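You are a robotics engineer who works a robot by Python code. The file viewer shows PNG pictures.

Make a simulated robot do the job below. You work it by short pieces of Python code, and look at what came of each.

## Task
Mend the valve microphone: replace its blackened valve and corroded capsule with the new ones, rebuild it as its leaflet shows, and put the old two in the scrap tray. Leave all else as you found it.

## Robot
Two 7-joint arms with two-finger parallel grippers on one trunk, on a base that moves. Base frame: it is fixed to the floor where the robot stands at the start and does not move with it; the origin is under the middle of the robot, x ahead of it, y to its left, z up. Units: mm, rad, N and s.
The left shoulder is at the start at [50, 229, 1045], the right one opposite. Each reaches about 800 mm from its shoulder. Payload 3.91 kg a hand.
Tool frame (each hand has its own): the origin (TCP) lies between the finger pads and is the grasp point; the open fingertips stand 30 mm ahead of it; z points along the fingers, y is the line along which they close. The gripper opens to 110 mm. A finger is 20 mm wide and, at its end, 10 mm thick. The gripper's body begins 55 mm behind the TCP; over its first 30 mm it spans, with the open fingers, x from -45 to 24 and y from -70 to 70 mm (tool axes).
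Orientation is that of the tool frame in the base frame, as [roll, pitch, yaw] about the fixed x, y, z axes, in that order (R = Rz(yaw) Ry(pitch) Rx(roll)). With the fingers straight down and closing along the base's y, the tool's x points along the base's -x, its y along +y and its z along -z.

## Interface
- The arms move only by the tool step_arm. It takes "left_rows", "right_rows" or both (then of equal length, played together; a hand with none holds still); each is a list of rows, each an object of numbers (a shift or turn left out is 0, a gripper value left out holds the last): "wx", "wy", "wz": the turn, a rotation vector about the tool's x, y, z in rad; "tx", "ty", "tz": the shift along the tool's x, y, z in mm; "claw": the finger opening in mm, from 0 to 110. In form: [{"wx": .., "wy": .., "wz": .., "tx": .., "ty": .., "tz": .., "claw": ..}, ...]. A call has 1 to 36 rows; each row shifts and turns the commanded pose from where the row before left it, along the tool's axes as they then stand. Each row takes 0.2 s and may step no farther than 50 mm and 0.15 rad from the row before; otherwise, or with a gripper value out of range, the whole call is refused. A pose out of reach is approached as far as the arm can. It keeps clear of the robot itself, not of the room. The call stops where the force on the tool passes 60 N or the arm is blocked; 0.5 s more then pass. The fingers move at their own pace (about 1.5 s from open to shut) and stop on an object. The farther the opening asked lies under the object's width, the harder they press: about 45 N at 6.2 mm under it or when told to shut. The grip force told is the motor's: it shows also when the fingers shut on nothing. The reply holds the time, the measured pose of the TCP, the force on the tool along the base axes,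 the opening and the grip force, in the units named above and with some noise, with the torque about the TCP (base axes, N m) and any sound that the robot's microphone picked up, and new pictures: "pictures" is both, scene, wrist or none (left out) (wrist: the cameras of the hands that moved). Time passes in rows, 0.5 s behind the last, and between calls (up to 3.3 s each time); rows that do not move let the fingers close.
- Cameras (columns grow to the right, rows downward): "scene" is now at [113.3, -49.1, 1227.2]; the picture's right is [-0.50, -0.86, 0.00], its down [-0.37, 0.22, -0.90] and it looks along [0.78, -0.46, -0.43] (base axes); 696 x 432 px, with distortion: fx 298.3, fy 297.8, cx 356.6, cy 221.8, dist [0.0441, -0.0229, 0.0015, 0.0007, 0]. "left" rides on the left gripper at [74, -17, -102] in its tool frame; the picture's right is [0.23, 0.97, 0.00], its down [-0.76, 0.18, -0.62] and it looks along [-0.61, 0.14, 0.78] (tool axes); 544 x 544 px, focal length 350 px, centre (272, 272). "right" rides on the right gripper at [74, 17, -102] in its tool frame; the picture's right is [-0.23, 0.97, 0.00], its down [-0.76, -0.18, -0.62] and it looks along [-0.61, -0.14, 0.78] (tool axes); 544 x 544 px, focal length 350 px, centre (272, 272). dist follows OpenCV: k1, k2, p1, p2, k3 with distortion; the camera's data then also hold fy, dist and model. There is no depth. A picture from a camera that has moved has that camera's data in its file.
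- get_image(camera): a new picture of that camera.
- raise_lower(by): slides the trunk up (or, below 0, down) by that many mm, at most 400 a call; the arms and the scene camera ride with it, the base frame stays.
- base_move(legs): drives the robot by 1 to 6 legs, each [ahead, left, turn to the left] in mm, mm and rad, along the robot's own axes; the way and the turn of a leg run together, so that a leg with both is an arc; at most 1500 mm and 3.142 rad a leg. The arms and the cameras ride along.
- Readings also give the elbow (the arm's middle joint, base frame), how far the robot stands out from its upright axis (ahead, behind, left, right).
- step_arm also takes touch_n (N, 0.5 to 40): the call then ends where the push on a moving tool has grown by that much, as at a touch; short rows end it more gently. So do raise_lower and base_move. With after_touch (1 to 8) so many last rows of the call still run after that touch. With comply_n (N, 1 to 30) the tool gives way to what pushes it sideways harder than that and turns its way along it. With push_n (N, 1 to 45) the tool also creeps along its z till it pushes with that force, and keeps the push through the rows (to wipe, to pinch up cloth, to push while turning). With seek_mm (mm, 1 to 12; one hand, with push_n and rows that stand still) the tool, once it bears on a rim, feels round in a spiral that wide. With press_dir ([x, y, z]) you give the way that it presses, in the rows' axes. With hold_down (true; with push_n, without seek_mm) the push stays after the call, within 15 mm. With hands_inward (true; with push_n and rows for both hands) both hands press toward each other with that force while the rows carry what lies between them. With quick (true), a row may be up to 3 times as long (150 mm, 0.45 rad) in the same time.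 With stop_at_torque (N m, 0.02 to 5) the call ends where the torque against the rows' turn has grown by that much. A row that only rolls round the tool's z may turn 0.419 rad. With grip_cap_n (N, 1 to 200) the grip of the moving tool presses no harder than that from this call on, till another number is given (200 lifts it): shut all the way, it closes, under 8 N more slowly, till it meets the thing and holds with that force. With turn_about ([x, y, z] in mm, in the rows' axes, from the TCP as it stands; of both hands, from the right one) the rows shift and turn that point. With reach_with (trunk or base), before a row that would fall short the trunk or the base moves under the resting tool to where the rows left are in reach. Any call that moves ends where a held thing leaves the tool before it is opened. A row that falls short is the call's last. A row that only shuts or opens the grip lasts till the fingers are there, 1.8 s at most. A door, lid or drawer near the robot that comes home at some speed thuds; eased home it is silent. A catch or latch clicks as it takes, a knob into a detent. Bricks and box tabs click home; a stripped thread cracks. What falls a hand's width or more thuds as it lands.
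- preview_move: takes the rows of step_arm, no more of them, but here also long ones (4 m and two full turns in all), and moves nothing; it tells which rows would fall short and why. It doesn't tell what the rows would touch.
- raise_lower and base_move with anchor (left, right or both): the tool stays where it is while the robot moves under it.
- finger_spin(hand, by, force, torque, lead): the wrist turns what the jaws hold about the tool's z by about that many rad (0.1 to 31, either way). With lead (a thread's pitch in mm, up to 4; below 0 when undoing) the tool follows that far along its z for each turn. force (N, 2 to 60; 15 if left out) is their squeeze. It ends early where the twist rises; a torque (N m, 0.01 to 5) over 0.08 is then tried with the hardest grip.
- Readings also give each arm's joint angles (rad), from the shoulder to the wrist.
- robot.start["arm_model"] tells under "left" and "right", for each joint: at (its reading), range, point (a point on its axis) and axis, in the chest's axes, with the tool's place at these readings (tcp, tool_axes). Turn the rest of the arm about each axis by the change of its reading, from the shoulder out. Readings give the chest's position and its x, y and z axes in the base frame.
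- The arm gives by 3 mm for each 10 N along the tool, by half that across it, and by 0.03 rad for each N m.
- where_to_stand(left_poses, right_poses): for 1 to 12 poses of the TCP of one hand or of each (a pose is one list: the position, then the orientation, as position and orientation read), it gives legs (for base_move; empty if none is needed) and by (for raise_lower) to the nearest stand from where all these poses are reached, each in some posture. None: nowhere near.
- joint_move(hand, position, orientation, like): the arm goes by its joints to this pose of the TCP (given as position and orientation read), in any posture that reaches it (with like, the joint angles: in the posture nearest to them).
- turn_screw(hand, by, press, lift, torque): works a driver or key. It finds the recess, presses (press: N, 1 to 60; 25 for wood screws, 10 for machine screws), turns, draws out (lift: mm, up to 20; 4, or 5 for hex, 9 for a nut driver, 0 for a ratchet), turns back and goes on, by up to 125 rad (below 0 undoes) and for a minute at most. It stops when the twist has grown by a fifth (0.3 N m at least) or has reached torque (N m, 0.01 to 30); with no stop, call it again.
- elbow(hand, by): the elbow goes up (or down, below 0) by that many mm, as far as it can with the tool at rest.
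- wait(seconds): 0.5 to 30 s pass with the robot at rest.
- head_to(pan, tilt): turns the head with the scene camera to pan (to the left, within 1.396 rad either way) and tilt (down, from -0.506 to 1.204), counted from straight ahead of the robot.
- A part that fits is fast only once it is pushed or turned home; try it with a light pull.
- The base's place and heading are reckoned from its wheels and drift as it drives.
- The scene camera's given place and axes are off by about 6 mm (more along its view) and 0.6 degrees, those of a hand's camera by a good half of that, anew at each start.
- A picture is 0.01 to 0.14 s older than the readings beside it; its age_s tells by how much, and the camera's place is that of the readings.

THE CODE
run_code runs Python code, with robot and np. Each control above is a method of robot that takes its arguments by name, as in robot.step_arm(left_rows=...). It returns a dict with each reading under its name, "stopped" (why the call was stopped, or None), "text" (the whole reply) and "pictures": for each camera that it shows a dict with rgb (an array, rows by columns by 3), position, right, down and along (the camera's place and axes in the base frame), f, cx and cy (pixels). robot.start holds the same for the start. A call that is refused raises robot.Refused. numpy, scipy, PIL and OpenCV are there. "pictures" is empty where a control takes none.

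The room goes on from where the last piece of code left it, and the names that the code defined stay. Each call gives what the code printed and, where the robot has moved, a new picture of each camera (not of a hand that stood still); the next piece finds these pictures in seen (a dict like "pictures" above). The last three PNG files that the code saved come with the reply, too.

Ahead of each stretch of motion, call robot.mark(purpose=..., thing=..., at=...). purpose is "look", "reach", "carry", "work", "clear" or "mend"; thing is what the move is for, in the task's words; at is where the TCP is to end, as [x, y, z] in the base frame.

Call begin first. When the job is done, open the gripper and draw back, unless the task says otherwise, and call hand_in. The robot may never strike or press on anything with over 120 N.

Request:
begin()

```text
The code runs in /workdir/runs/start0.
time_s: 0.0
left_position: [352.6, 13.6, 1283.1]
left_orientation: [-3.139, 0.002, -3.141]
left_wrist_force: [0.1, 0.1, -0.4]
left_wrist_torque: [0.0, 0.01, -0.02]
left_gripper_width: 110.1
left_gripper_force: 0.0
left_joint angles: [2.749, 0.002, -2.061, 0.908, -0.384, 2.011, -2.265]
left_elbow: [174.2, 211.8, 1327.4]
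right_position: [295.9, -378.7, 1205.2]
right_orientation: [-3.14, 0.0, -3.141]
right_wrist_force: [0.9, 0.6, 0.3]
right_wrist_torque: [0.01, 0.01, 0.0]
right_gripper_width: 110.0
right_gripper_force: 0.0
right_joint angles: [0.122, 2.279, 0.464, 1.606, -0.756, 2.011, -2.784]
right_elbow: [42.6, -459.3, 1252.6]
trunk travel left (down, up): [-265.0, 238.0]
robot x, y, heading: [3.1, -1.5, -0.003]
stands out: [400.0, 295.0, 295.0, 530.0]
chest position: [-0.0, -0.1, 1045.5]
chest axes: [[1.0, 0.0, 0.0], [0.0, 1.0, 0.0], [0.0, 0.0, 1.0]]
head pan, tilt: [-0.529, 0.445]
at 0 s; pictures: scene, right, left
```

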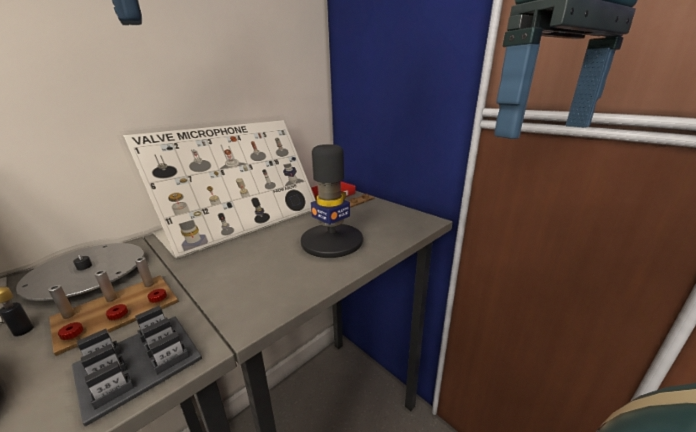

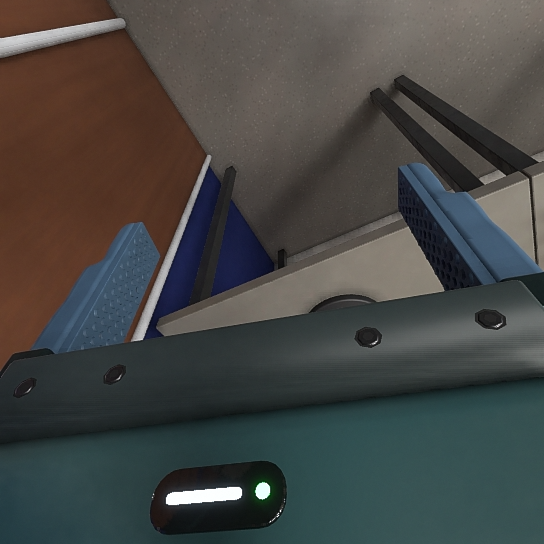

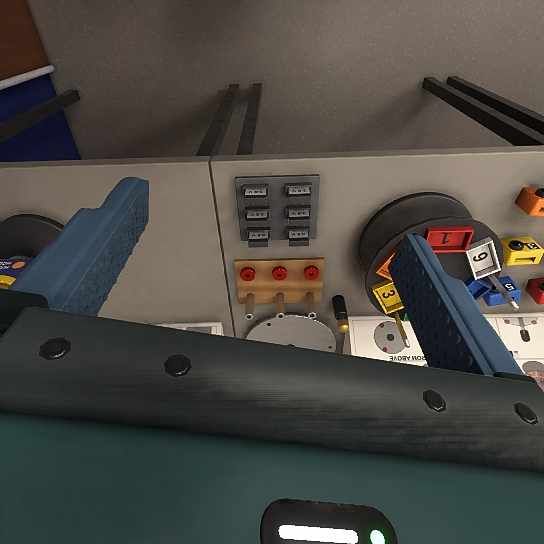

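```python
import cv2, json
from PIL import Image
print(robot.start.keys())
print({k:(v if k!='rgb' else v.shape) for k,v in robot.start['pictures']['scene'].items()})
print(robot.start['arm_model'])
r=robot.get_image(camera='scene')
print(r.keys())
im=r['pictures']['scene']['rgb']
def save(name,im,box=None,s=1):
    if box is not None:
        im=im[box[1]:box[3],box[0]:box[2]]
    if s!=1: im=cv2.resize(im,None,fx=s,fy=s,interpolation=cv2.INTER_CUBIC)
    Image.fromarray(np.ascontiguousarray(im)).save(name)
save('a.png',im,(110,105,390,275),5)
```

```text
dict_keys(['stopped', 'text', 'time_s', 'left_position', 'left_orientation', 'left_wrist_force', 'left_wrist_torque', 'left_gripper_width', 'left_gripper_force', 'left_joint angles', 'left_elbow', 'right_position', 'right_orientation', 'right_wrist_force', 'right_wrist_torque', 'right_gripper_width', 'right_gripper_force', 'right_joint angles', 'right_elbow', 'trunk travel left (down, up)', 'robot x, y, heading', 'stands out', 'chest position', 'chest axes', 'head pan, tilt', 'pictures', 'arm_model'])
{'position': array([ 113.3,  -49.1, 1227.2]), 'right': array([-0.5041, -0.8637,  0.    ]), 'down': array([-0.3715,  0.2168, -0.9027]), 'along': array([ 0.7797, -0.455 , -0.4302]), 'f': 298.3, 'cx': 356.6, 'cy': 221.8, 'fy': 297.8, 'dist': array([ 0.0441, -0.0229,  0.0015,  0.0007,  0.    ]), 'model': 'radial', 'age_s': 0.027, 'rgb': (432, 696, 3)}
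{'left': {'at': [2.74837, 0.00122, -2.06123, 0.90687, -0.3845, 2.00992, -2.26579], 'range': [[-1.15192, 2.96706], [-0.40143, 2.56563], [-2.56563, 2.56563], [0.03491, 2.51327], [-2.86234, 2.86234], [-2.00713, 2.00713], [-3.00197, 3.00197]], 'point': [[50.0, 164.6, 0.0], [50.0, 229.0, 0.0], [85.6, 229.1, 85.9], [177.5, 211.7, 282.8], [233.8, 156.0, 340.6], [351.9, 14.4, 427.8], [352.0, 14.3, 372.8]], 'axis': [[0.0, -1.0, 0.0], [-0.9237, 0.0, 0.3832], [-0.3832, -0.0012, -0.9237], [0.8146, 0.471, -0.3385], [-0.5791, 0.694, -0.4278], [0.7677, 0.6409, 0.0005], [-0.0022, 0.0019, 1.0]], 'slides': [False, False, False, False, False, False, False], 'tcp': [352.3, 14.1, 237.8], 'tool_axes': [[-1.0, -0.0006, -0.0022], [-0.0006, 1.0, -0.0019], [0.0022, -0.0019, -1.0]]}, 'right': {'at': [0.12235, 2.2787, 0.46478, 1.60588, -0.75555, 2.00992, -2.78397], 'range': [[-1.15192, 2.96706], [-0.40143, 2.56563], [-2.56563, 2.56563], [0.03491, 2.51327], [-2.86234, 2.86234], [-2.00713, 2.00713], [-3.00197, 3.00197]], 'point': [[50.0, -164.6, 0.0], [50.0, -229.0, 0.0], [42.6, -299.7, 60.0], [42.3, -458.7, 209.0], [122.7, -443.1, 262.9], [295.7, -378.3, 349.5], [295.7, -378.4, 294.5]], 'axis': [[0.0, -1.0, 0.0], [-0.9925, 0.0, -0.1221], [-0.0794, -0.7598, 0.6454], [-0.5278, 0.5812, 0.6193], [0.8479, 0.318, 0.4242], [-0.3502, 0.9367, -0.0022], [-0.0002, -0.0024, -1.0]], 'slides': [False, False, False, False, False, False, False], 'tcp': [295.6, -378.7, 159.5], 'tool_axes': [[-1.0, -0.0001, 0.0002], [-0.0001, 1.0, -0.0024], [-0.0002, -0.0024, -1.0]]}}
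dict_keys(['stopped', 'text', 'taken', 'pictures'])
at 0 s; pictures: a.png
```

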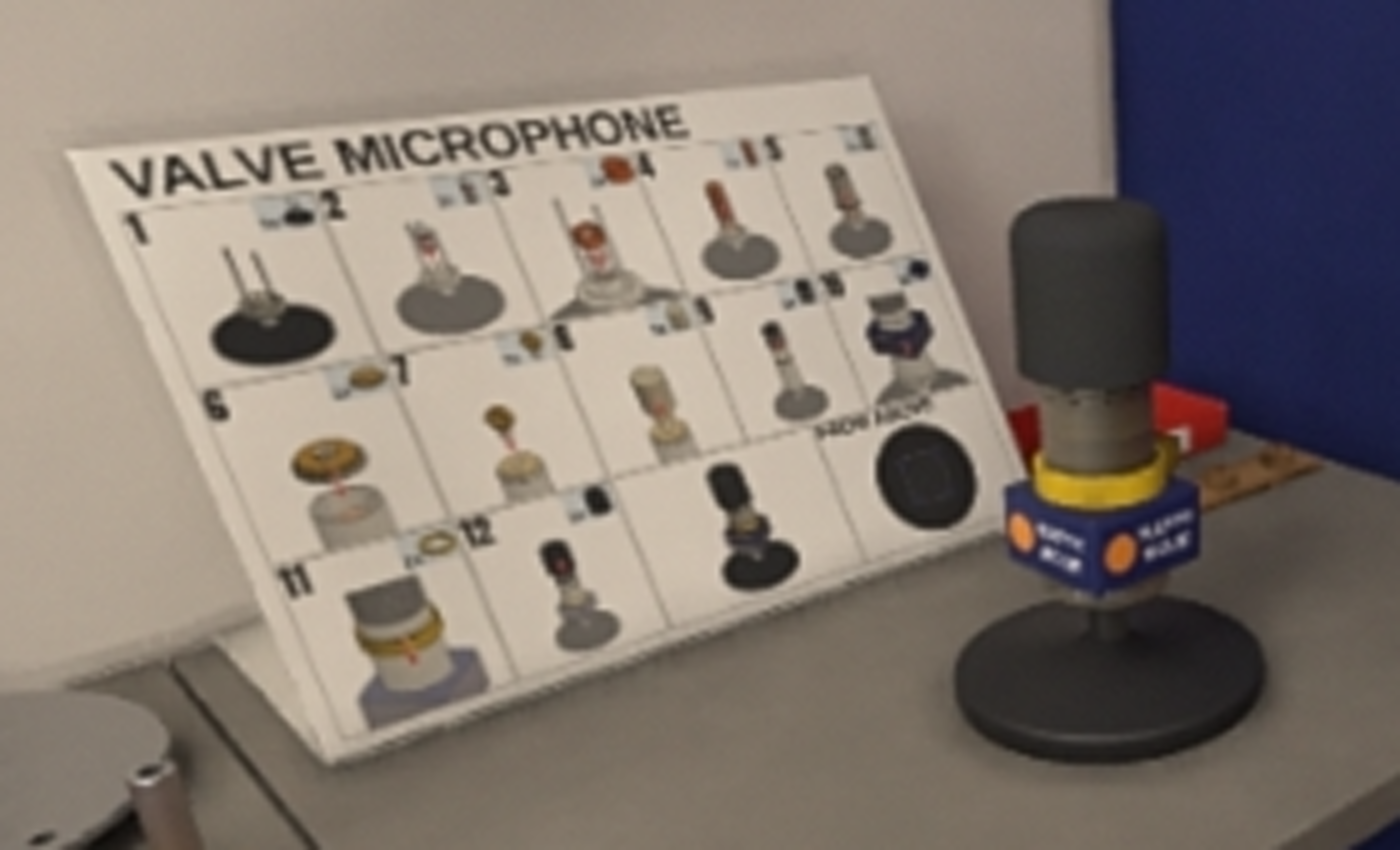

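```python
from scipy.spatial.transform import Rotation as Rot
np.set_printoptions(precision=3,suppress=True,linewidth=160)
def ray(c,u,v):
    if 'dist' in c:
        K=np.array([[c['f'],0,c['cx']],[0,c.get('fy',c['f']),c['cy']],[0,0,1]])
        x,y=cv2.undistortPoints(np.array([[[u,v]]],float),K,np.array(c['dist'],float))[0,0]
    else:
        x=(u-c['cx'])/c['f']; y=(v-c['cy'])/c['f']
    d=x*np.array(c['right'])+y*np.array(c['down'])+np.array(c['along'])
    return np.array(c['position'],float),d/np.linalg.norm(d)
def onz(c,u,v,z):
    p,d=ray(c,u,v); return p+d*(z-p[2])/d[2]
def tri(*obs):
    A=np.zeros((3,3));b=np.zeros(3);rs=[]
    for c,u,v in obs:
        p,d=ray(c,u,v);M=np.eye(3)-np.outer(d,d);A+=M;b+=M@p;rs.append((p,M))
    X=np.linalg.solve(A,b)
    return X,[round(float(np.linalg.norm(M@(X-p))),1) for p,M in rs]
def proj(c,P):
    P=np.atleast_2d(np.array(P,float))-np.array(c['position'])
    x=P@np.array(c['right']);y=P@np.array(c['down']);z=P@np.array(c['along'])
    x=x/z;y=y/z
    if 'dist' in c:
        k1,k2,p1,p2,k3=c['dist'];r2=x*x+y*y;k=1+k1*r2+k2*r2*r2+k3*r2**3
        x,y=x*k+2*p1*x*y+p2*(r2+2*x*x),y*k+p1*(r2+2*y*y)+2*p2*x*y
    return np.squeeze(np.stack([c['f']*x+c['cx'],c.get('fy',c['f'])*y+c['cy']],-1))
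S0=robot.start['pictures']['scene'];L0=robot.start['pictures']['left'];R0=robot.start['pictures']['right']
print(tri((S0,70,330),(L0,311,272)),tri((S0,157,295),(L0,247,273)))
print(tri((S0,237,351),(L0,211,156)))
print(tri((S0,452,221),(R0,157,320)))
zt=tri((S0,237,351),(L0,211,156))[0][2]
for n,uv in dict(mic=(332,243),leafL=(176,257),leafR=(316,210),tray=(345,195),board=(362,199),corner=(452,221),back=(146,237)).items():
    print(n,onz(S0,*uv,zt))
```

```text
(array([672.973, 166.56 , 853.493]), [1.2, 1.2]) (array([705.001,  46.283, 852.359]), [0.9, 0.9])
(array([493.7  , -55.02 , 847.862]), [3.5, 3.5])
(array([ 634.673, -671.095,  861.982]), [5.9, 5.9])
mic [ 723.138 -331.75   847.862]
leafL [849.227  12.4   847.862]
leafR [ 943.292 -381.955  847.862]
tray [1018.537 -528.409  847.862]
board [ 952.714 -560.961  847.862]
corner [ 663.54  -697.066  847.862]
back [1001.488   76.035  847.862]
at 0 s; pictures: none, as the robot has not moved
```

```python
th=0.237
U=np.array([np.cos(th),np.sin(th),0]);V=np.array([-np.sin(th),np.cos(th),0])
def uvz(P): return np.array([P@U,P@V,P[2]])
for n,c,uv in [('pole1',R0,(209,157)),('pole2',R0,(123,22)),('pole1s',S0,(436,412)),('legR',R0,(231,168)),('legRs',S0,(410,407)),('legL',R0,(376,92)),('legL2',R0,(401,79)),('legL l',L0,(234,86)),('legL2 l',L0,(257,86)),('leg3',L0,(428,81)),('pole l',L0,(52,69))]:
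    P=onz(c,*uv,0);print(n,P,uvz(P))
for c,pts in [(L0,[(100,160),(211,156),(400,150),(540,145)]),(R0,[(157,320),(300,270),(525,174)]),(S0,[(237,351),(350,283),(452,221),(375,197)])]:
    print([uvz(onz(c,*p,848)) for p in pts])
p,d=ray(S0,327,148); t=np.linalg.norm([723-p[0],-332-p[1]])/np.linalg.norm(d[:2]);print(p+d*t)
save('a.png',S0['rgb'],(290,135,400,265),8)
save('b.png',L0['rgb'],(0,140,544,400),2.5)
```

```text
pole1 [ 639.089 -706.304    0.   ] [ 455.393 -836.611    0.   ]
pole2 [ 185.071 -821.372    0.   ] [ -12.95  -841.864    0.   ]
pole1s [ 624.745 -720.193    0.   ] [ 438.189 -846.743    0.   ]
legR [ 699.068 -638.04     0.   ] [ 529.723 -784.338    0.   ]
legRs [ 692.974 -641.843    0.   ] [ 522.906 -786.603    0.   ]
legL [555.438 -81.136   0.   ] [ 520.862 -209.278    0.   ]
legL2 [534.502   1.247   0.   ] [ 519.854 -124.282    0.   ]
legL l [562.682 -78.989   0.   ] [ 528.408 -208.891    0.   ]
legL2 l [543.971   0.521   0.   ] [ 528.887 -127.211    0.   ]
leg3 [390.652 583.009   0.   ] [516.616 474.992   0.   ]
pole l [ 654.731 -700.896    0.   ] [ 471.867 -835.026    0.   ]
[array([ 472.592, -339.876,  848.   ]), array([ 467.214, -165.824,  848.   ]), array([459.494, 124.45 , 848.   ]), array([453.057, 334.588, 848.   ])]
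[array([ 462.508, -812.921,  848.   ]), array([ 473.141, -524.085,  848.   ]), array([ 457.719, -182.082,  848.   ])]
[array([ 466.843, -172.944,  848.   ]), array([ 470.164, -412.313,  848.   ]), array([ 481.19 , -833.095,  848.   ]), array([ 775.964, -816.232,  848.   ])]
[ 724.14  -329.529 1090.074]
at 0 s; pictures: a.png, b.png
```

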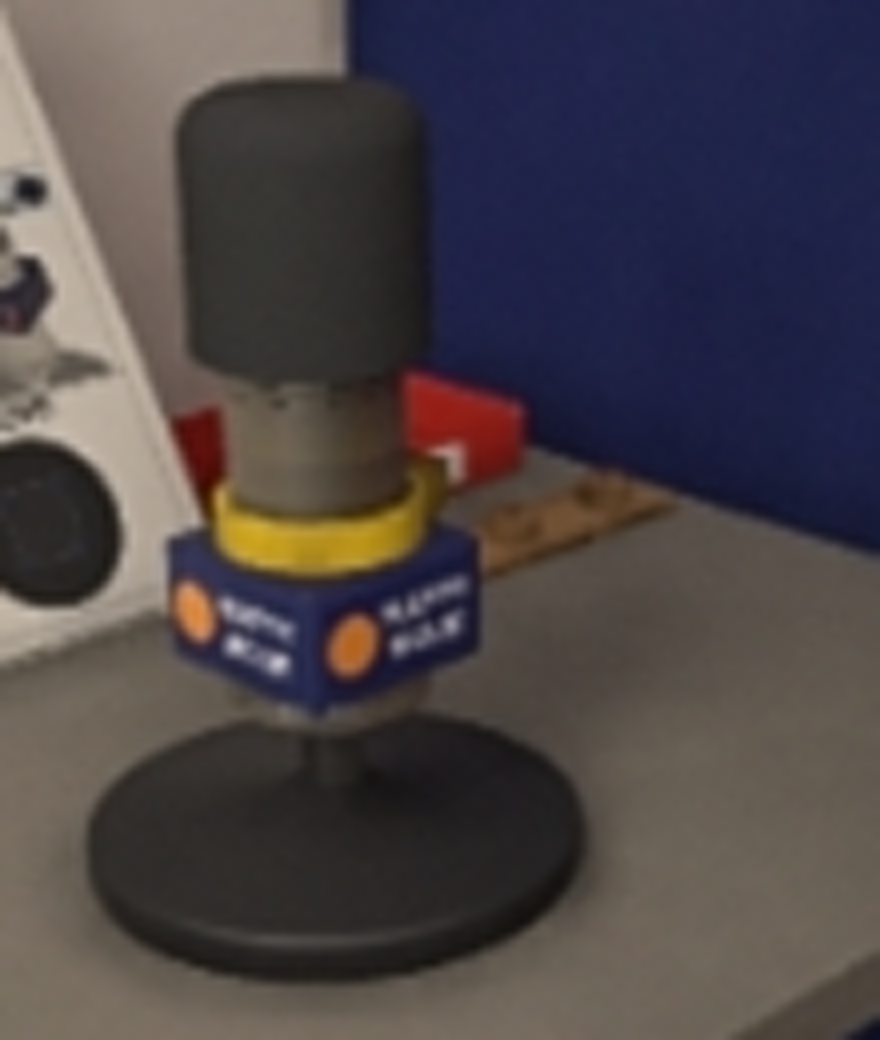

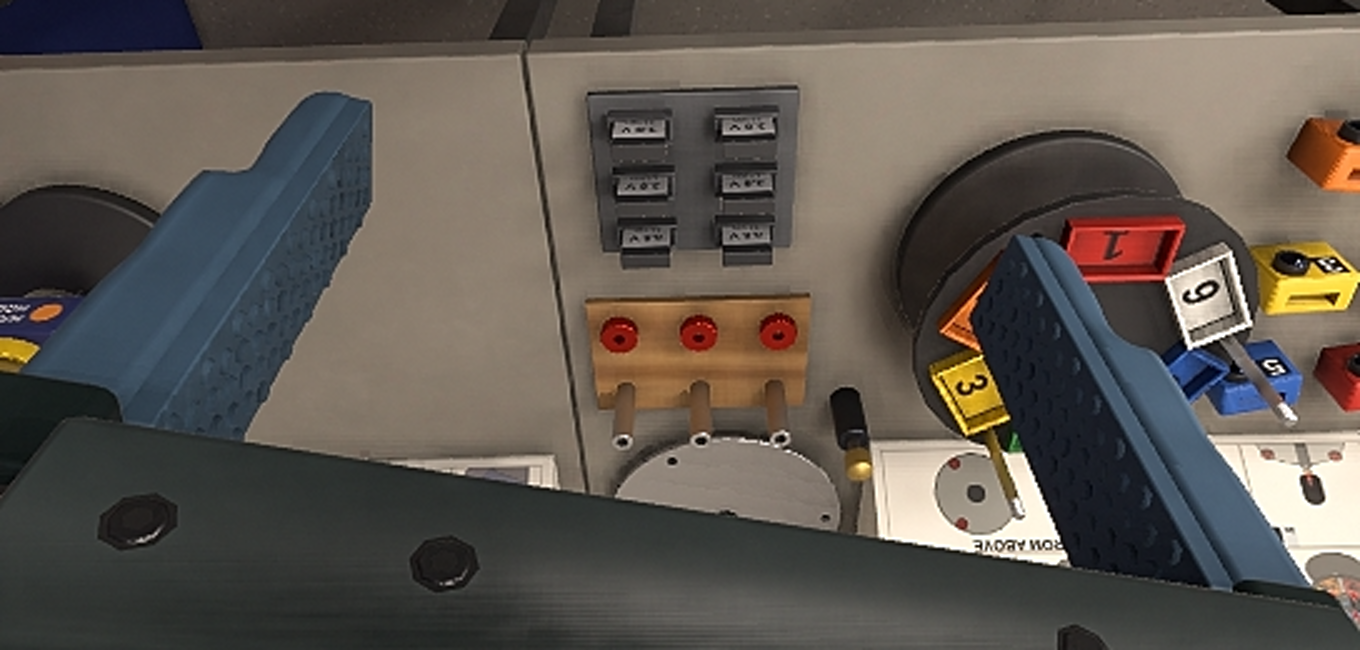

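```python
def arc_leg(cur,goal):
    dth=goal[2]-cur[2]
    c,s=np.cos(cur[2]),np.sin(cur[2])
    d=np.array([[c,s],[-s,c]])@(np.array(goal[:2])-np.array(cur[:2]))
    if abs(dth)>1e-6:
        Vm=np.array([[np.sin(dth),-(1-np.cos(dth))],[1-np.cos(dth),np.sin(dth)]])/dth
        d=np.linalg.solve(Vm,d)
    return [float(d[0]),float(d[1]),float(dth)]
G=205*U-275*V
leg=arc_leg(robot.start['robot x, y, heading'],[G[0],G[1],th]);print(G,leg)
robot.mark(purpose='reach',thing='valve microphone',at=[640,-540,1205])
r=robot.base_move(legs=[leg]);print(r['text'])
```

```text
[ 263.836 -219.181    0.   ] [234.10436706916616, -247.2226616766888, 0.24]
time_s: 3.0
left_position: [591.5, -114.2, 1282.8]
left_orientation: [-3.139, 0.001, -2.907]
left_wrist_force: [-0.1, 0.2, -0.2]
left_wrist_torque: [-0.04, 0.04, 0.0]
left_gripper_width: 110.1
left_gripper_force: 0.1
left_joint angles: [2.749, 0.002, -2.061, 0.908, -0.384, 2.011, -2.265]
left_elbow: [374.6, 39.1, 1327.3]
right_position: [629.5, -509.6, 1203.7]
right_orientation: [-3.14, 0.0, -2.907]
right_wrist_force: [0.7, 0.2, 0.0]
right_wrist_torque: [0.0, 0.0, -0.01]
right_gripper_width: 110.0
right_gripper_force: 0.0
right_joint angles: [0.122, 2.279, 0.464, 1.606, -0.756, 2.011, -2.784]
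right_elbow: [399.5, -645.1, 1250.7]
trunk travel left (down, up): [-265.0, 238.0]
robot x, y, heading: [252.5, -210.6, 0.236]
stands out: [400.0, 295.0, 295.0, 530.0]
chest position: [252.4, -210.4, 1044.5]
chest axes: [[0.9724, 0.2333, -0.0001], [-0.2333, 0.9724, 0.0], [0.0001, 0.0, 1.0]]
head pan, tilt: [-0.529, 0.445]
at 3 s; pictures: scene, right, left
```

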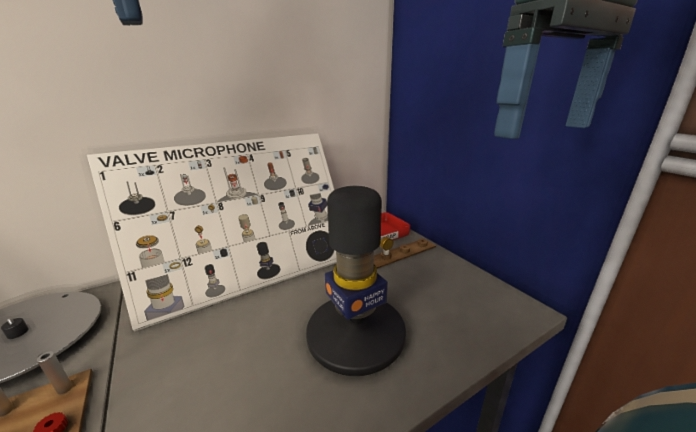

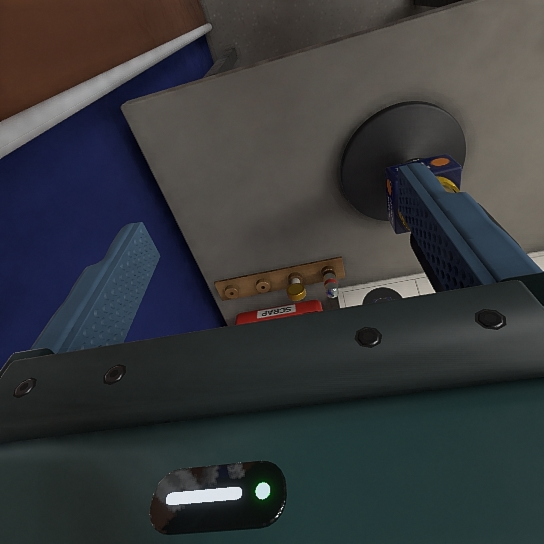

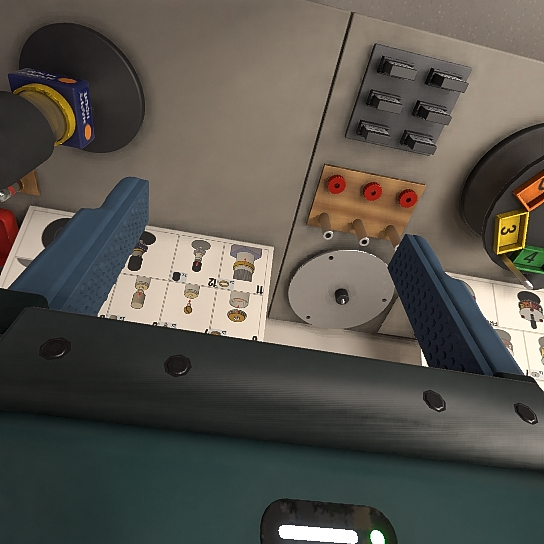

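```python
def avg(cam,n=6):
    ims=[];c=None
    for i in range(n):
        c=robot.get_image(camera=cam)['pictures'][cam];ims.append(c['rgb'].astype(np.float32))
    c=dict(c);c['rgb']=np.clip(np.mean(ims,0)+0.5,0,255).astype(np.uint8);return c
S1=avg('scene');R1=avg('right');L1=avg('left')
save('a.png',S1['rgb'],(80,125,350,335),5.5)
save('b.png',R1['rgb'][::-1,::-1],(544-360,544-335,544-205,544-245),9)
save('c.png',S1['rgb'],(295,175,445,385),5.5)
print(tri((S1,423,243),(R1,231,292)),tri((S1,565,320),(R1,122,104)))
print(tri((S1,133,329),(L1,273,247)))
```

```text
(array([ 951.967, -578.591,  858.077]), [1.5, 1.5]) (array([ 657.739, -692.813,  846.645]), [2.5, 2.5])
(array([858.96 ,  21.399, 837.87 ]), [0.4, 0.4])
at 3 s; pictures: a.png, b.png, c.png
```

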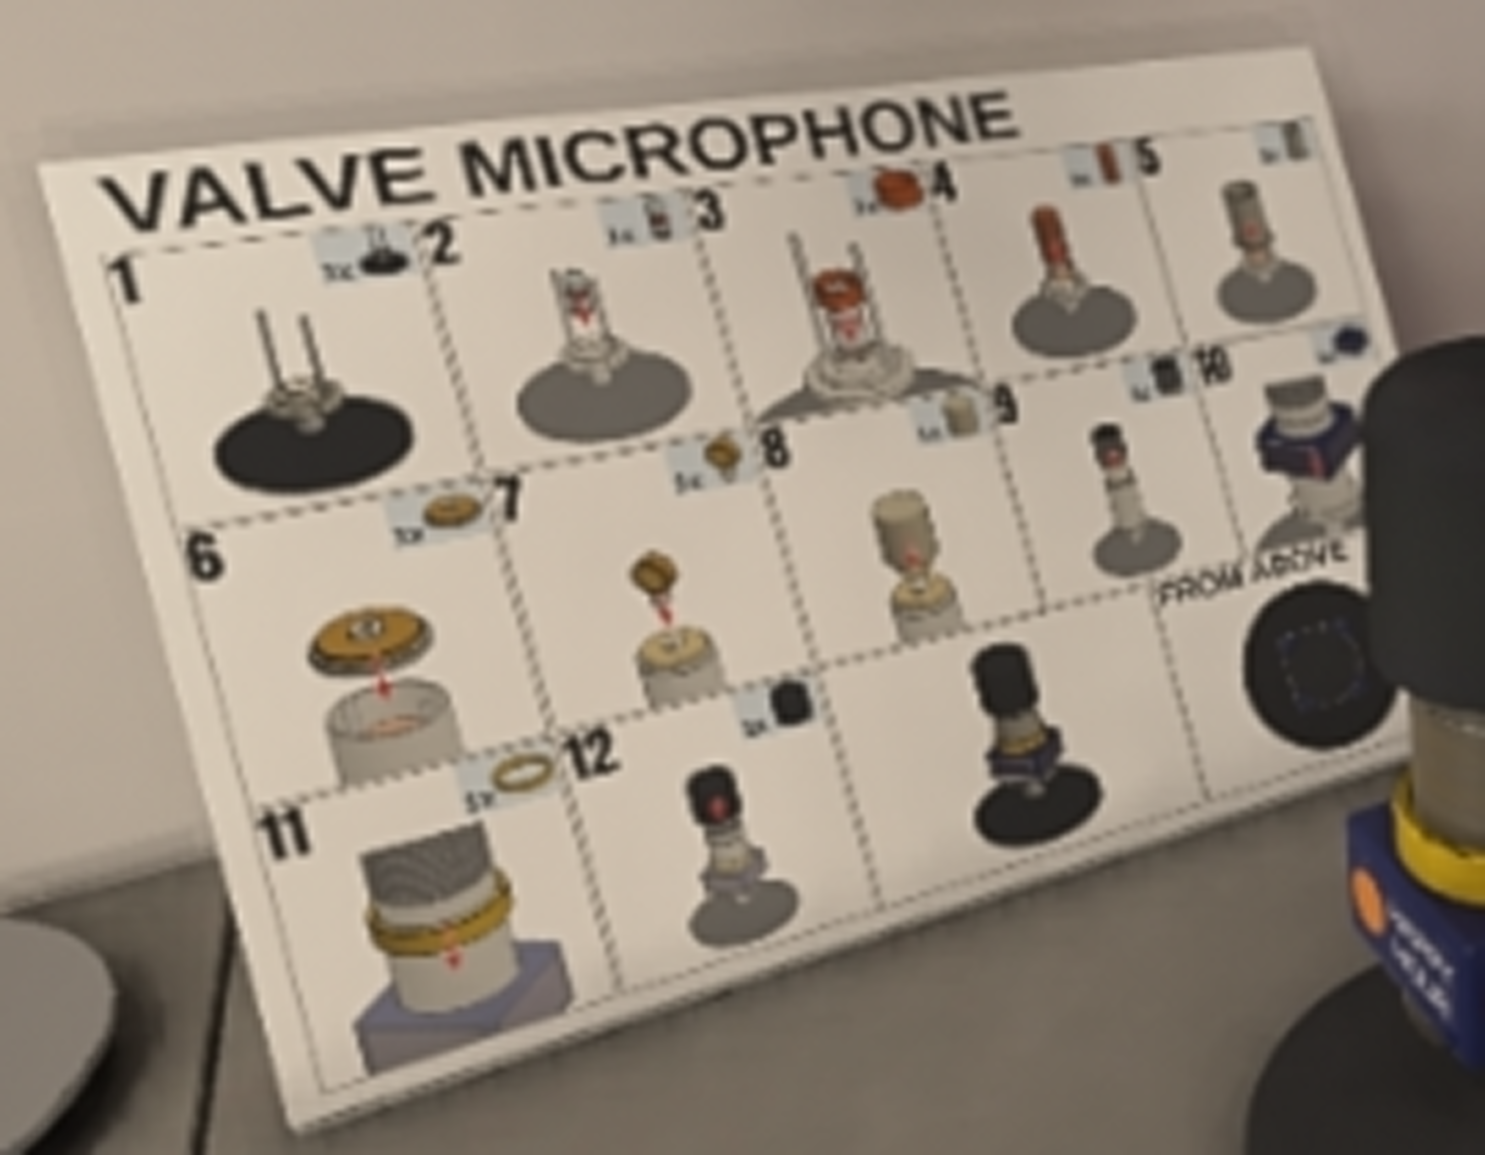

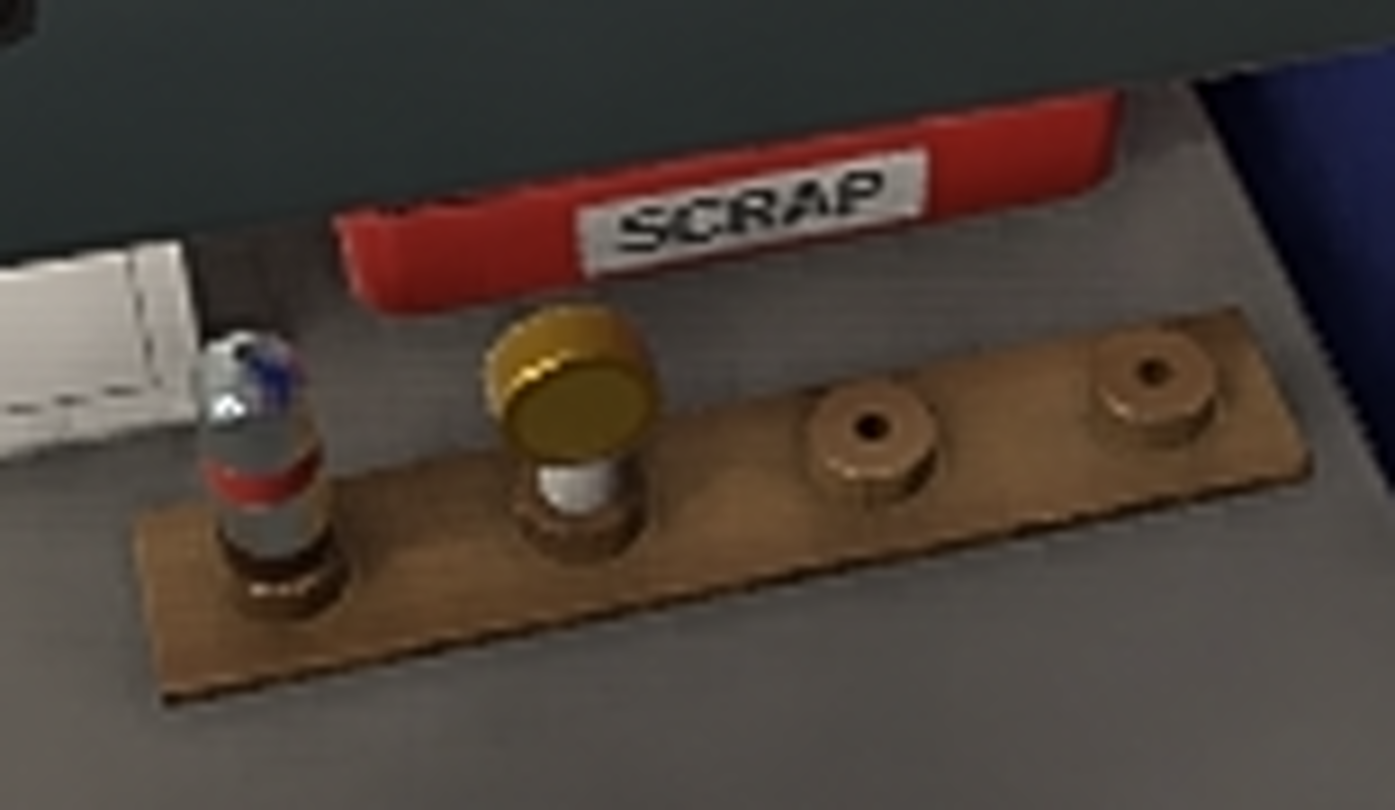

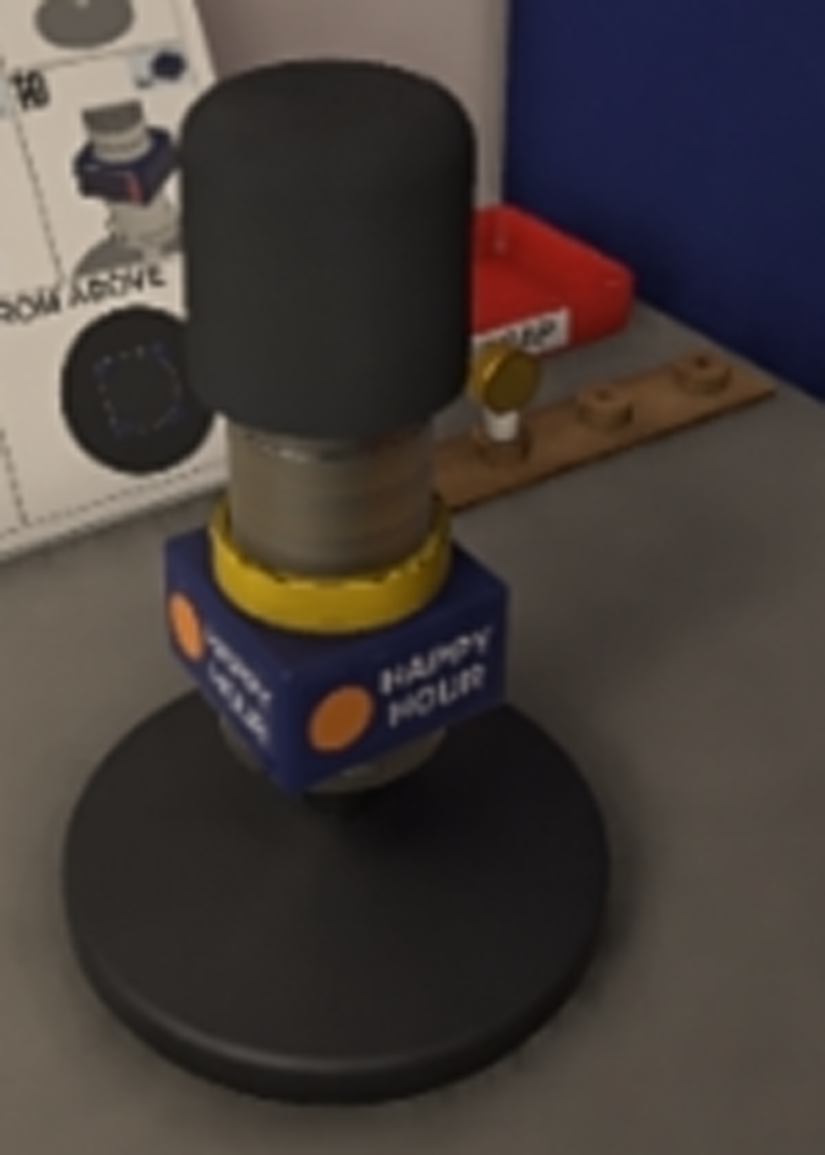

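```python
def W(p): return p[0]*U+p[1]*V+np.array([0,0,p[2]])
def tric(*o):
    X,e=tri(*o);return uvz(X),e
print('capsule',tric((S1,387,243),(R1,296,290)))
print('sock3',tric((S1,405.2,247.8),(R1,263.3,287.0)),'sock4',tric((S1,423,240.7),(R1,232,293)))
print('board FR',tric((S1,436,246.3),(R1,214.5,282.5)))
print('valve base',uvz(onz(R1,328,272,858)))
print('tray FR top',tric((S1,410,226),(R1,235,324)))
save('a.png',L1['rgb'][::-1,::-1],(544-290,544-345,544-0,544-195),5)
save('b.png',L1['rgb'][::-1,::-1],(544-160,544-215,544-0,544-10),5)
save('c.png',R1['rgb'][::-1,::-1],(544-480,544-300,544-330,544-90),5)
```

```text
capsule (array([ 783.904, -672.367,  891.124]), [1.1, 1.1])
sock3 (array([ 788.275, -728.588,  861.579]), [1.2, 1.2]) sock4 (array([ 784.937, -781.4  ,  867.571]), [0.8, 0.8])
board FR (array([ 766.679, -808.311,  853.425]), [1.4, 1.4])
valve base [ 785.032 -618.511  858.   ]
tray FR top (array([ 851.119, -795.091,  875.844]), [0.1, 0.1])
at 3 s; pictures: a.png, b.png, c.png
```

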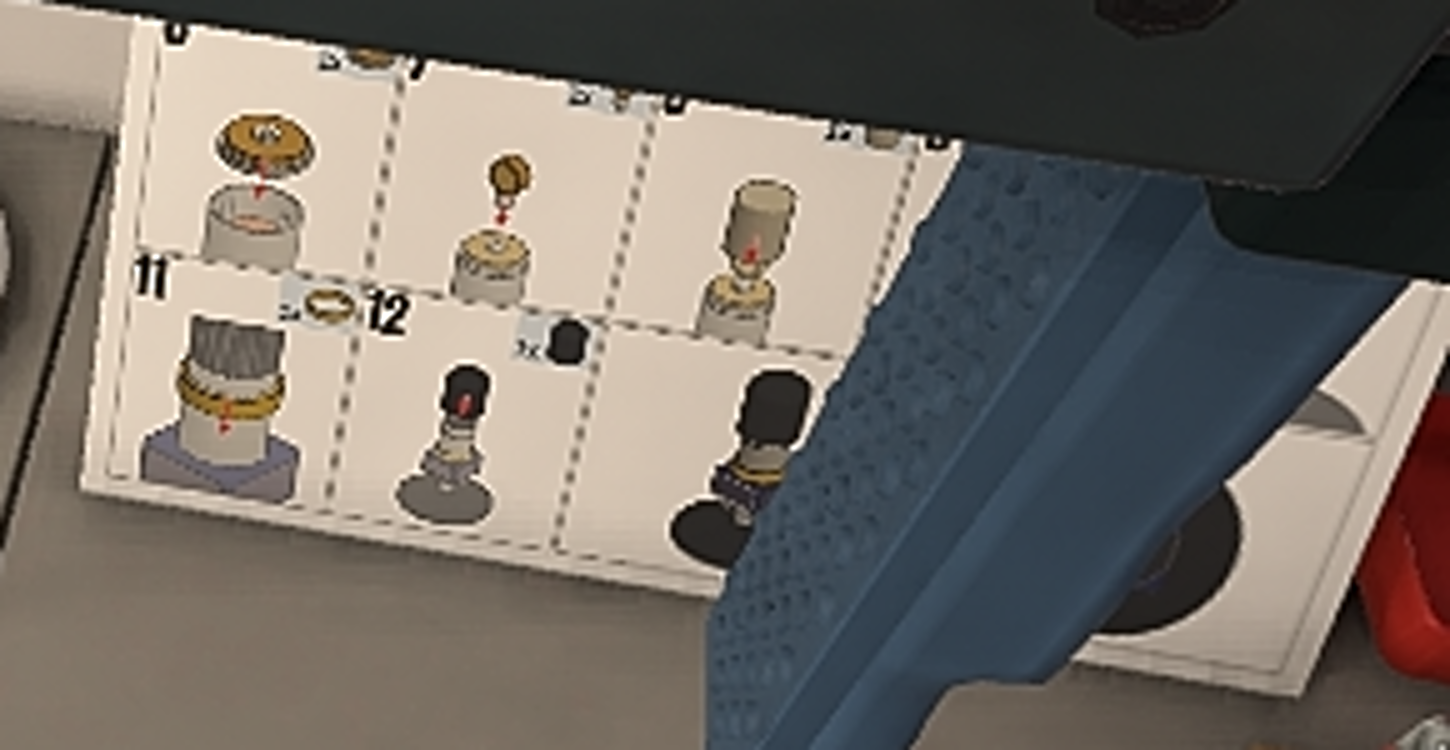

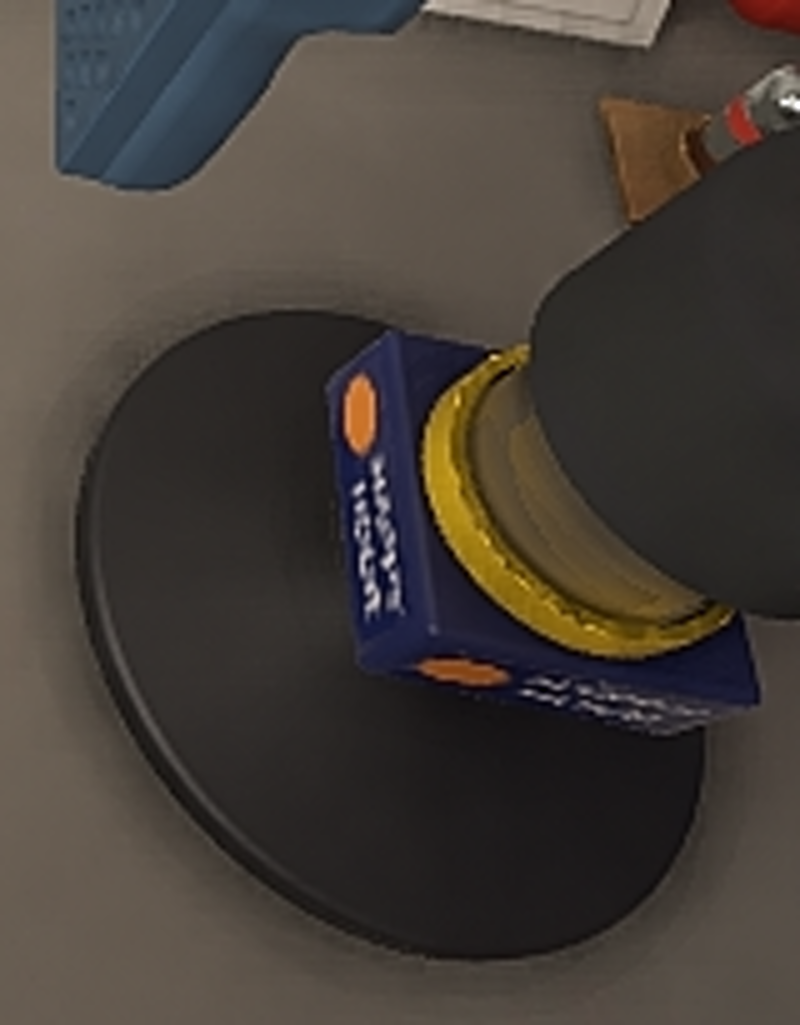

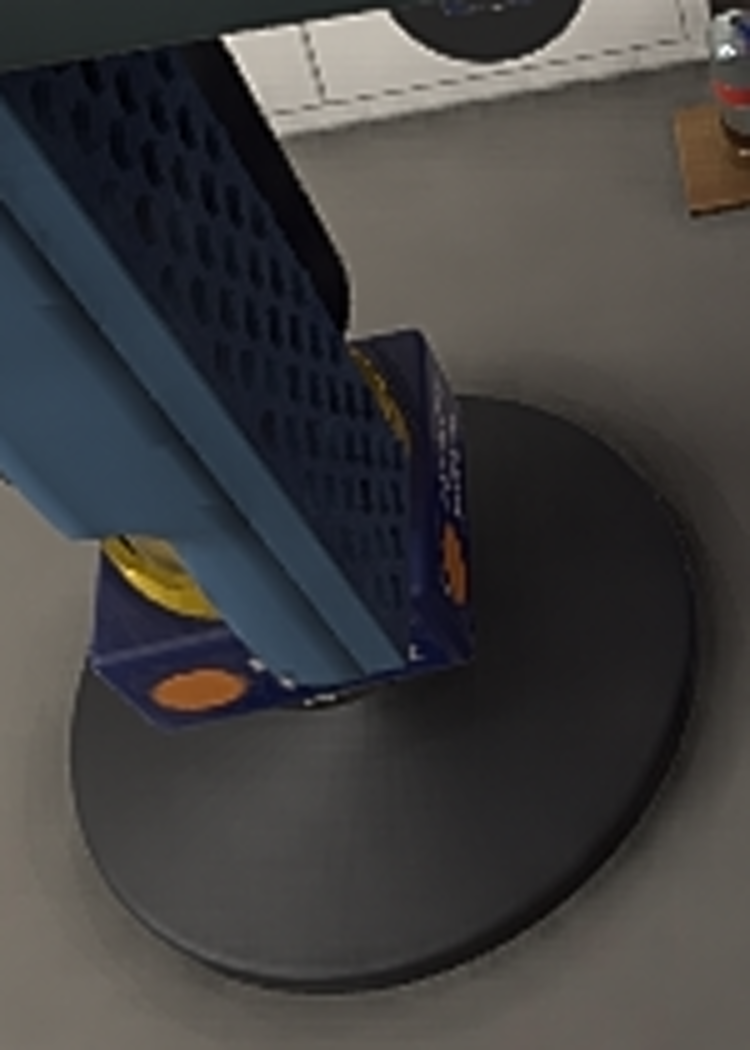

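```python
C={}
C['tFL']=tric((L1,74,88.6),(R1,462,168.4),(S1,347.2,296.7))
C['tFR']=tric((L1,8,74),(S1,386.9,280.9))
C['tBL']=tric((L1,81.4,149),(S1,324.5,273.2))
C['bFL']=tric((L1,87.6,82),(R1,447,154.4),(S1,348.1,319.0))
C['bFR']=tric((R1,386,168),(S1,386.3,301.8))
C['bBL']=tric((L1,94.8,138),(S1,325.4,293.6))
for k,v in C.items(): print(k,v)
print('LR only',tric((L1,74,88.6),(R1,462,168.4)),tric((L1,87.6,82),(R1,447,154.4)))
z=945
for k,c,uv in [('tFL',L1,(74,88.6)),('tFR',L1,(8,74)),('tBL',L1,(81.4,149)),('tFL',R1,(462,168.4)),('tBR',R1,(396.4,234.4))]:
    print(k,uvz(onz(c,*uv,C['tFL'][0][2])))
def zoom(c,box,s,name,circles=(),pts=(),flip=False,gain=1.0,grid=10,segs=()):
    x0,y0,x1,y1=box
    im=c['rgb'][y0:y1,x0:x1].astype(np.float32)
    if gain!=1: im=255*(im/255)**(1/gain)
    im=cv2.resize(im,None,fx=s,fy=s,interpolation=cv2.INTER_CUBIC).clip(0,255).astype(np.uint8)
    off=0.5 if 'dist' in c else 0.5
    H,Wd=im.shape[:2]
    if flip: im=np.ascontiguousarray(im[::-1,::-1])
    def T(p):
        q=((p[0]+off-x0)*s,(p[1]+off-y0)*s)
        return (Wd-q[0],H-q[1]) if flip else q
    for (u,v,z,rad) in circles:
        for a in np.linspace(0,2*np.pi,72,endpoint=False):
            q=T(proj(c,W([u+rad*np.cos(a),v+rad*np.sin(a),z])));cv2.circle(im,(int(q[0]),int(q[1])),1,(0,255,0),-1)
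    for p in pts:
        q=T(proj(c,W(p)));cv2.drawMarker(im,(int(q[0]),int(q[1])),(255,0,255),cv2.MARKER_CROSS,12,1)
    for a,b in segs:
        qa=T(proj(c,W(a)));qb=T(proj(c,W(b)));cv2.line(im,(int(qa[0]),int(qa[1])),(int(qb[0]),int(qb[1])),(0,255,255),1)
    if grid:
        for x in range((x0//grid+1)*grid,x1,grid):
            q=int(T((x,0))[0]);cv2.line(im,(q,0),(q,8),(255,255,0),1);cv2.putText(im,str(x),(q-12,20),0,0.38,(255,255,0),1)
        for y in range((y0//grid+1)*grid,y1,grid):
            q=int(T((0,y))[1]);cv2.line(im,(0,q),(8,q),(255,255,0),1);cv2.putText(im,str(y),(10,q+4),0,0.38,(255,255,0),1)
    Image.fromarray(im).save(name)
    return im
```

```text
tFL (array([ 603.318, -466.822,  951.881]), [3.4, 1.7, 3.3])
tFR (array([ 607.121, -537.944,  949.147]), [3.2, 3.2])
tBL (array([ 676.899, -467.513,  946.694]), [1.8, 1.8])
bFL (array([ 603.377, -467.479,  911.954]), [3.6, 2.0, 3.4])
bFR (array([ 598.796, -535.571,  918.539]), [0.3, 0.3])
bBL (array([ 675.749, -466.523,  907.16 ]), [1.9, 1.9])
LR only (array([ 604.92 , -465.028,  948.694]), [1.5, 1.5]) (array([ 604.894, -465.712,  909.604]), [2.1, 2.1])
tFL [ 605.458 -464.156  951.881]
tFR [ 606.588 -532.575  951.881]
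tBL [ 674.39  -463.228  951.881]
tFL [ 601.62  -466.392  951.881]
tBR [ 669.041 -533.615  951.881]
at 3 s; pictures: none, as the robot has not moved
```

```python
def sil(c,pl,pr,ax):
    # radius and heights from two silhouette points on a vertical cylinder at the axis ax
    out=[]
    for p in (pl,pr):
        o,d=ray(c,*p);o=uvz(o);d=uvz(d)
        t=((np.array(ax)-o[:2])@d[:2])/(d[:2]@d[:2]);X=o+t*d
        n=np.array([-d[1],d[0]])/np.linalg.norm(d[:2])
        out.append((round(float((X[:2]-ax)@n),1),round(float(X[2]),1)))
    return out
def front(c,p,ax,rad):
    o,d=ray(c,*p);o=uvz(o);d=uvz(d)
    q=o[:2]-np.array(ax);a=d[:2]@d[:2];b=2*q@d[:2];cc=q@q-rad*rad
    disc=b*b-4*a*cc
    if disc<0: return None
    t=(-b-np.sqrt(disc))/(2*a);return o+t*d
ax=np.array([637.5,-503.5])
f=lambda X,Y:(295+X/5.5-0.5,175+Y/5.5-0.5)
print('foam',sil(S1,f(183,150),f(473,150),ax),sil(S1,f(187,370),f(469,370),ax))
print('tube',sil(S1,f(230,480),f(434,480),ax))
print('ring',sil(S1,f(211,540),f(450,540),ax))
print('foot',sil(S1,f(64,880),f(609,880),ax))
print('foam bottom',front(S1,f(328,441),ax,33),'ring top',front(S1,f(331,583),ax,31),'ring bot',front(S1,f(331,632),ax,31),'foot bot',front(S1,f(338,1104),ax,80),'foot top',front(S1,f(338,1062),ax,80))
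zoom(S1,(295,175,420,385),5.5,'a.png',circles=[(*ax,848,80),(*ax,962,31),(*ax,1010,33),(*ax,1085,25)],gain=1.5)
a2=(639.5,-499)
zoom(L1,(0,10,160,215),5,'b.png',circles=[(*a2,846,80),(*a2,962,31),(*a2,1010,33)],flip=True,gain=1.5)
zoom(R1,(330,90,480,300),5,'c.png',circles=[(*a2,846,80),(*a2,962,31),(*a2,1010,33)],flip=True,gain=1.5);
```

```text
foam [(37.3, 1078.2), (-34.4, 1077.8)] [(38.8, 1016.4), (-35.4, 1015.9)]
tube [(28.5, 981.1), (-27.1, 980.8)]
ring [(34.3, 962.2), (-31.9, 961.7)]
foot [(82.0, 852.3), (-82.7, 851.9)]
foam bottom [ 609.799 -485.566 1012.54 ] ring top [ 611.201 -487.087  968.328] ring bot [ 611.225 -487.049  952.623] foot bot [ 568.038 -463.813  837.481] foot top [ 568.027 -463.832  853.183]
at 3 s; pictures: a.png, b.png, c.png
```

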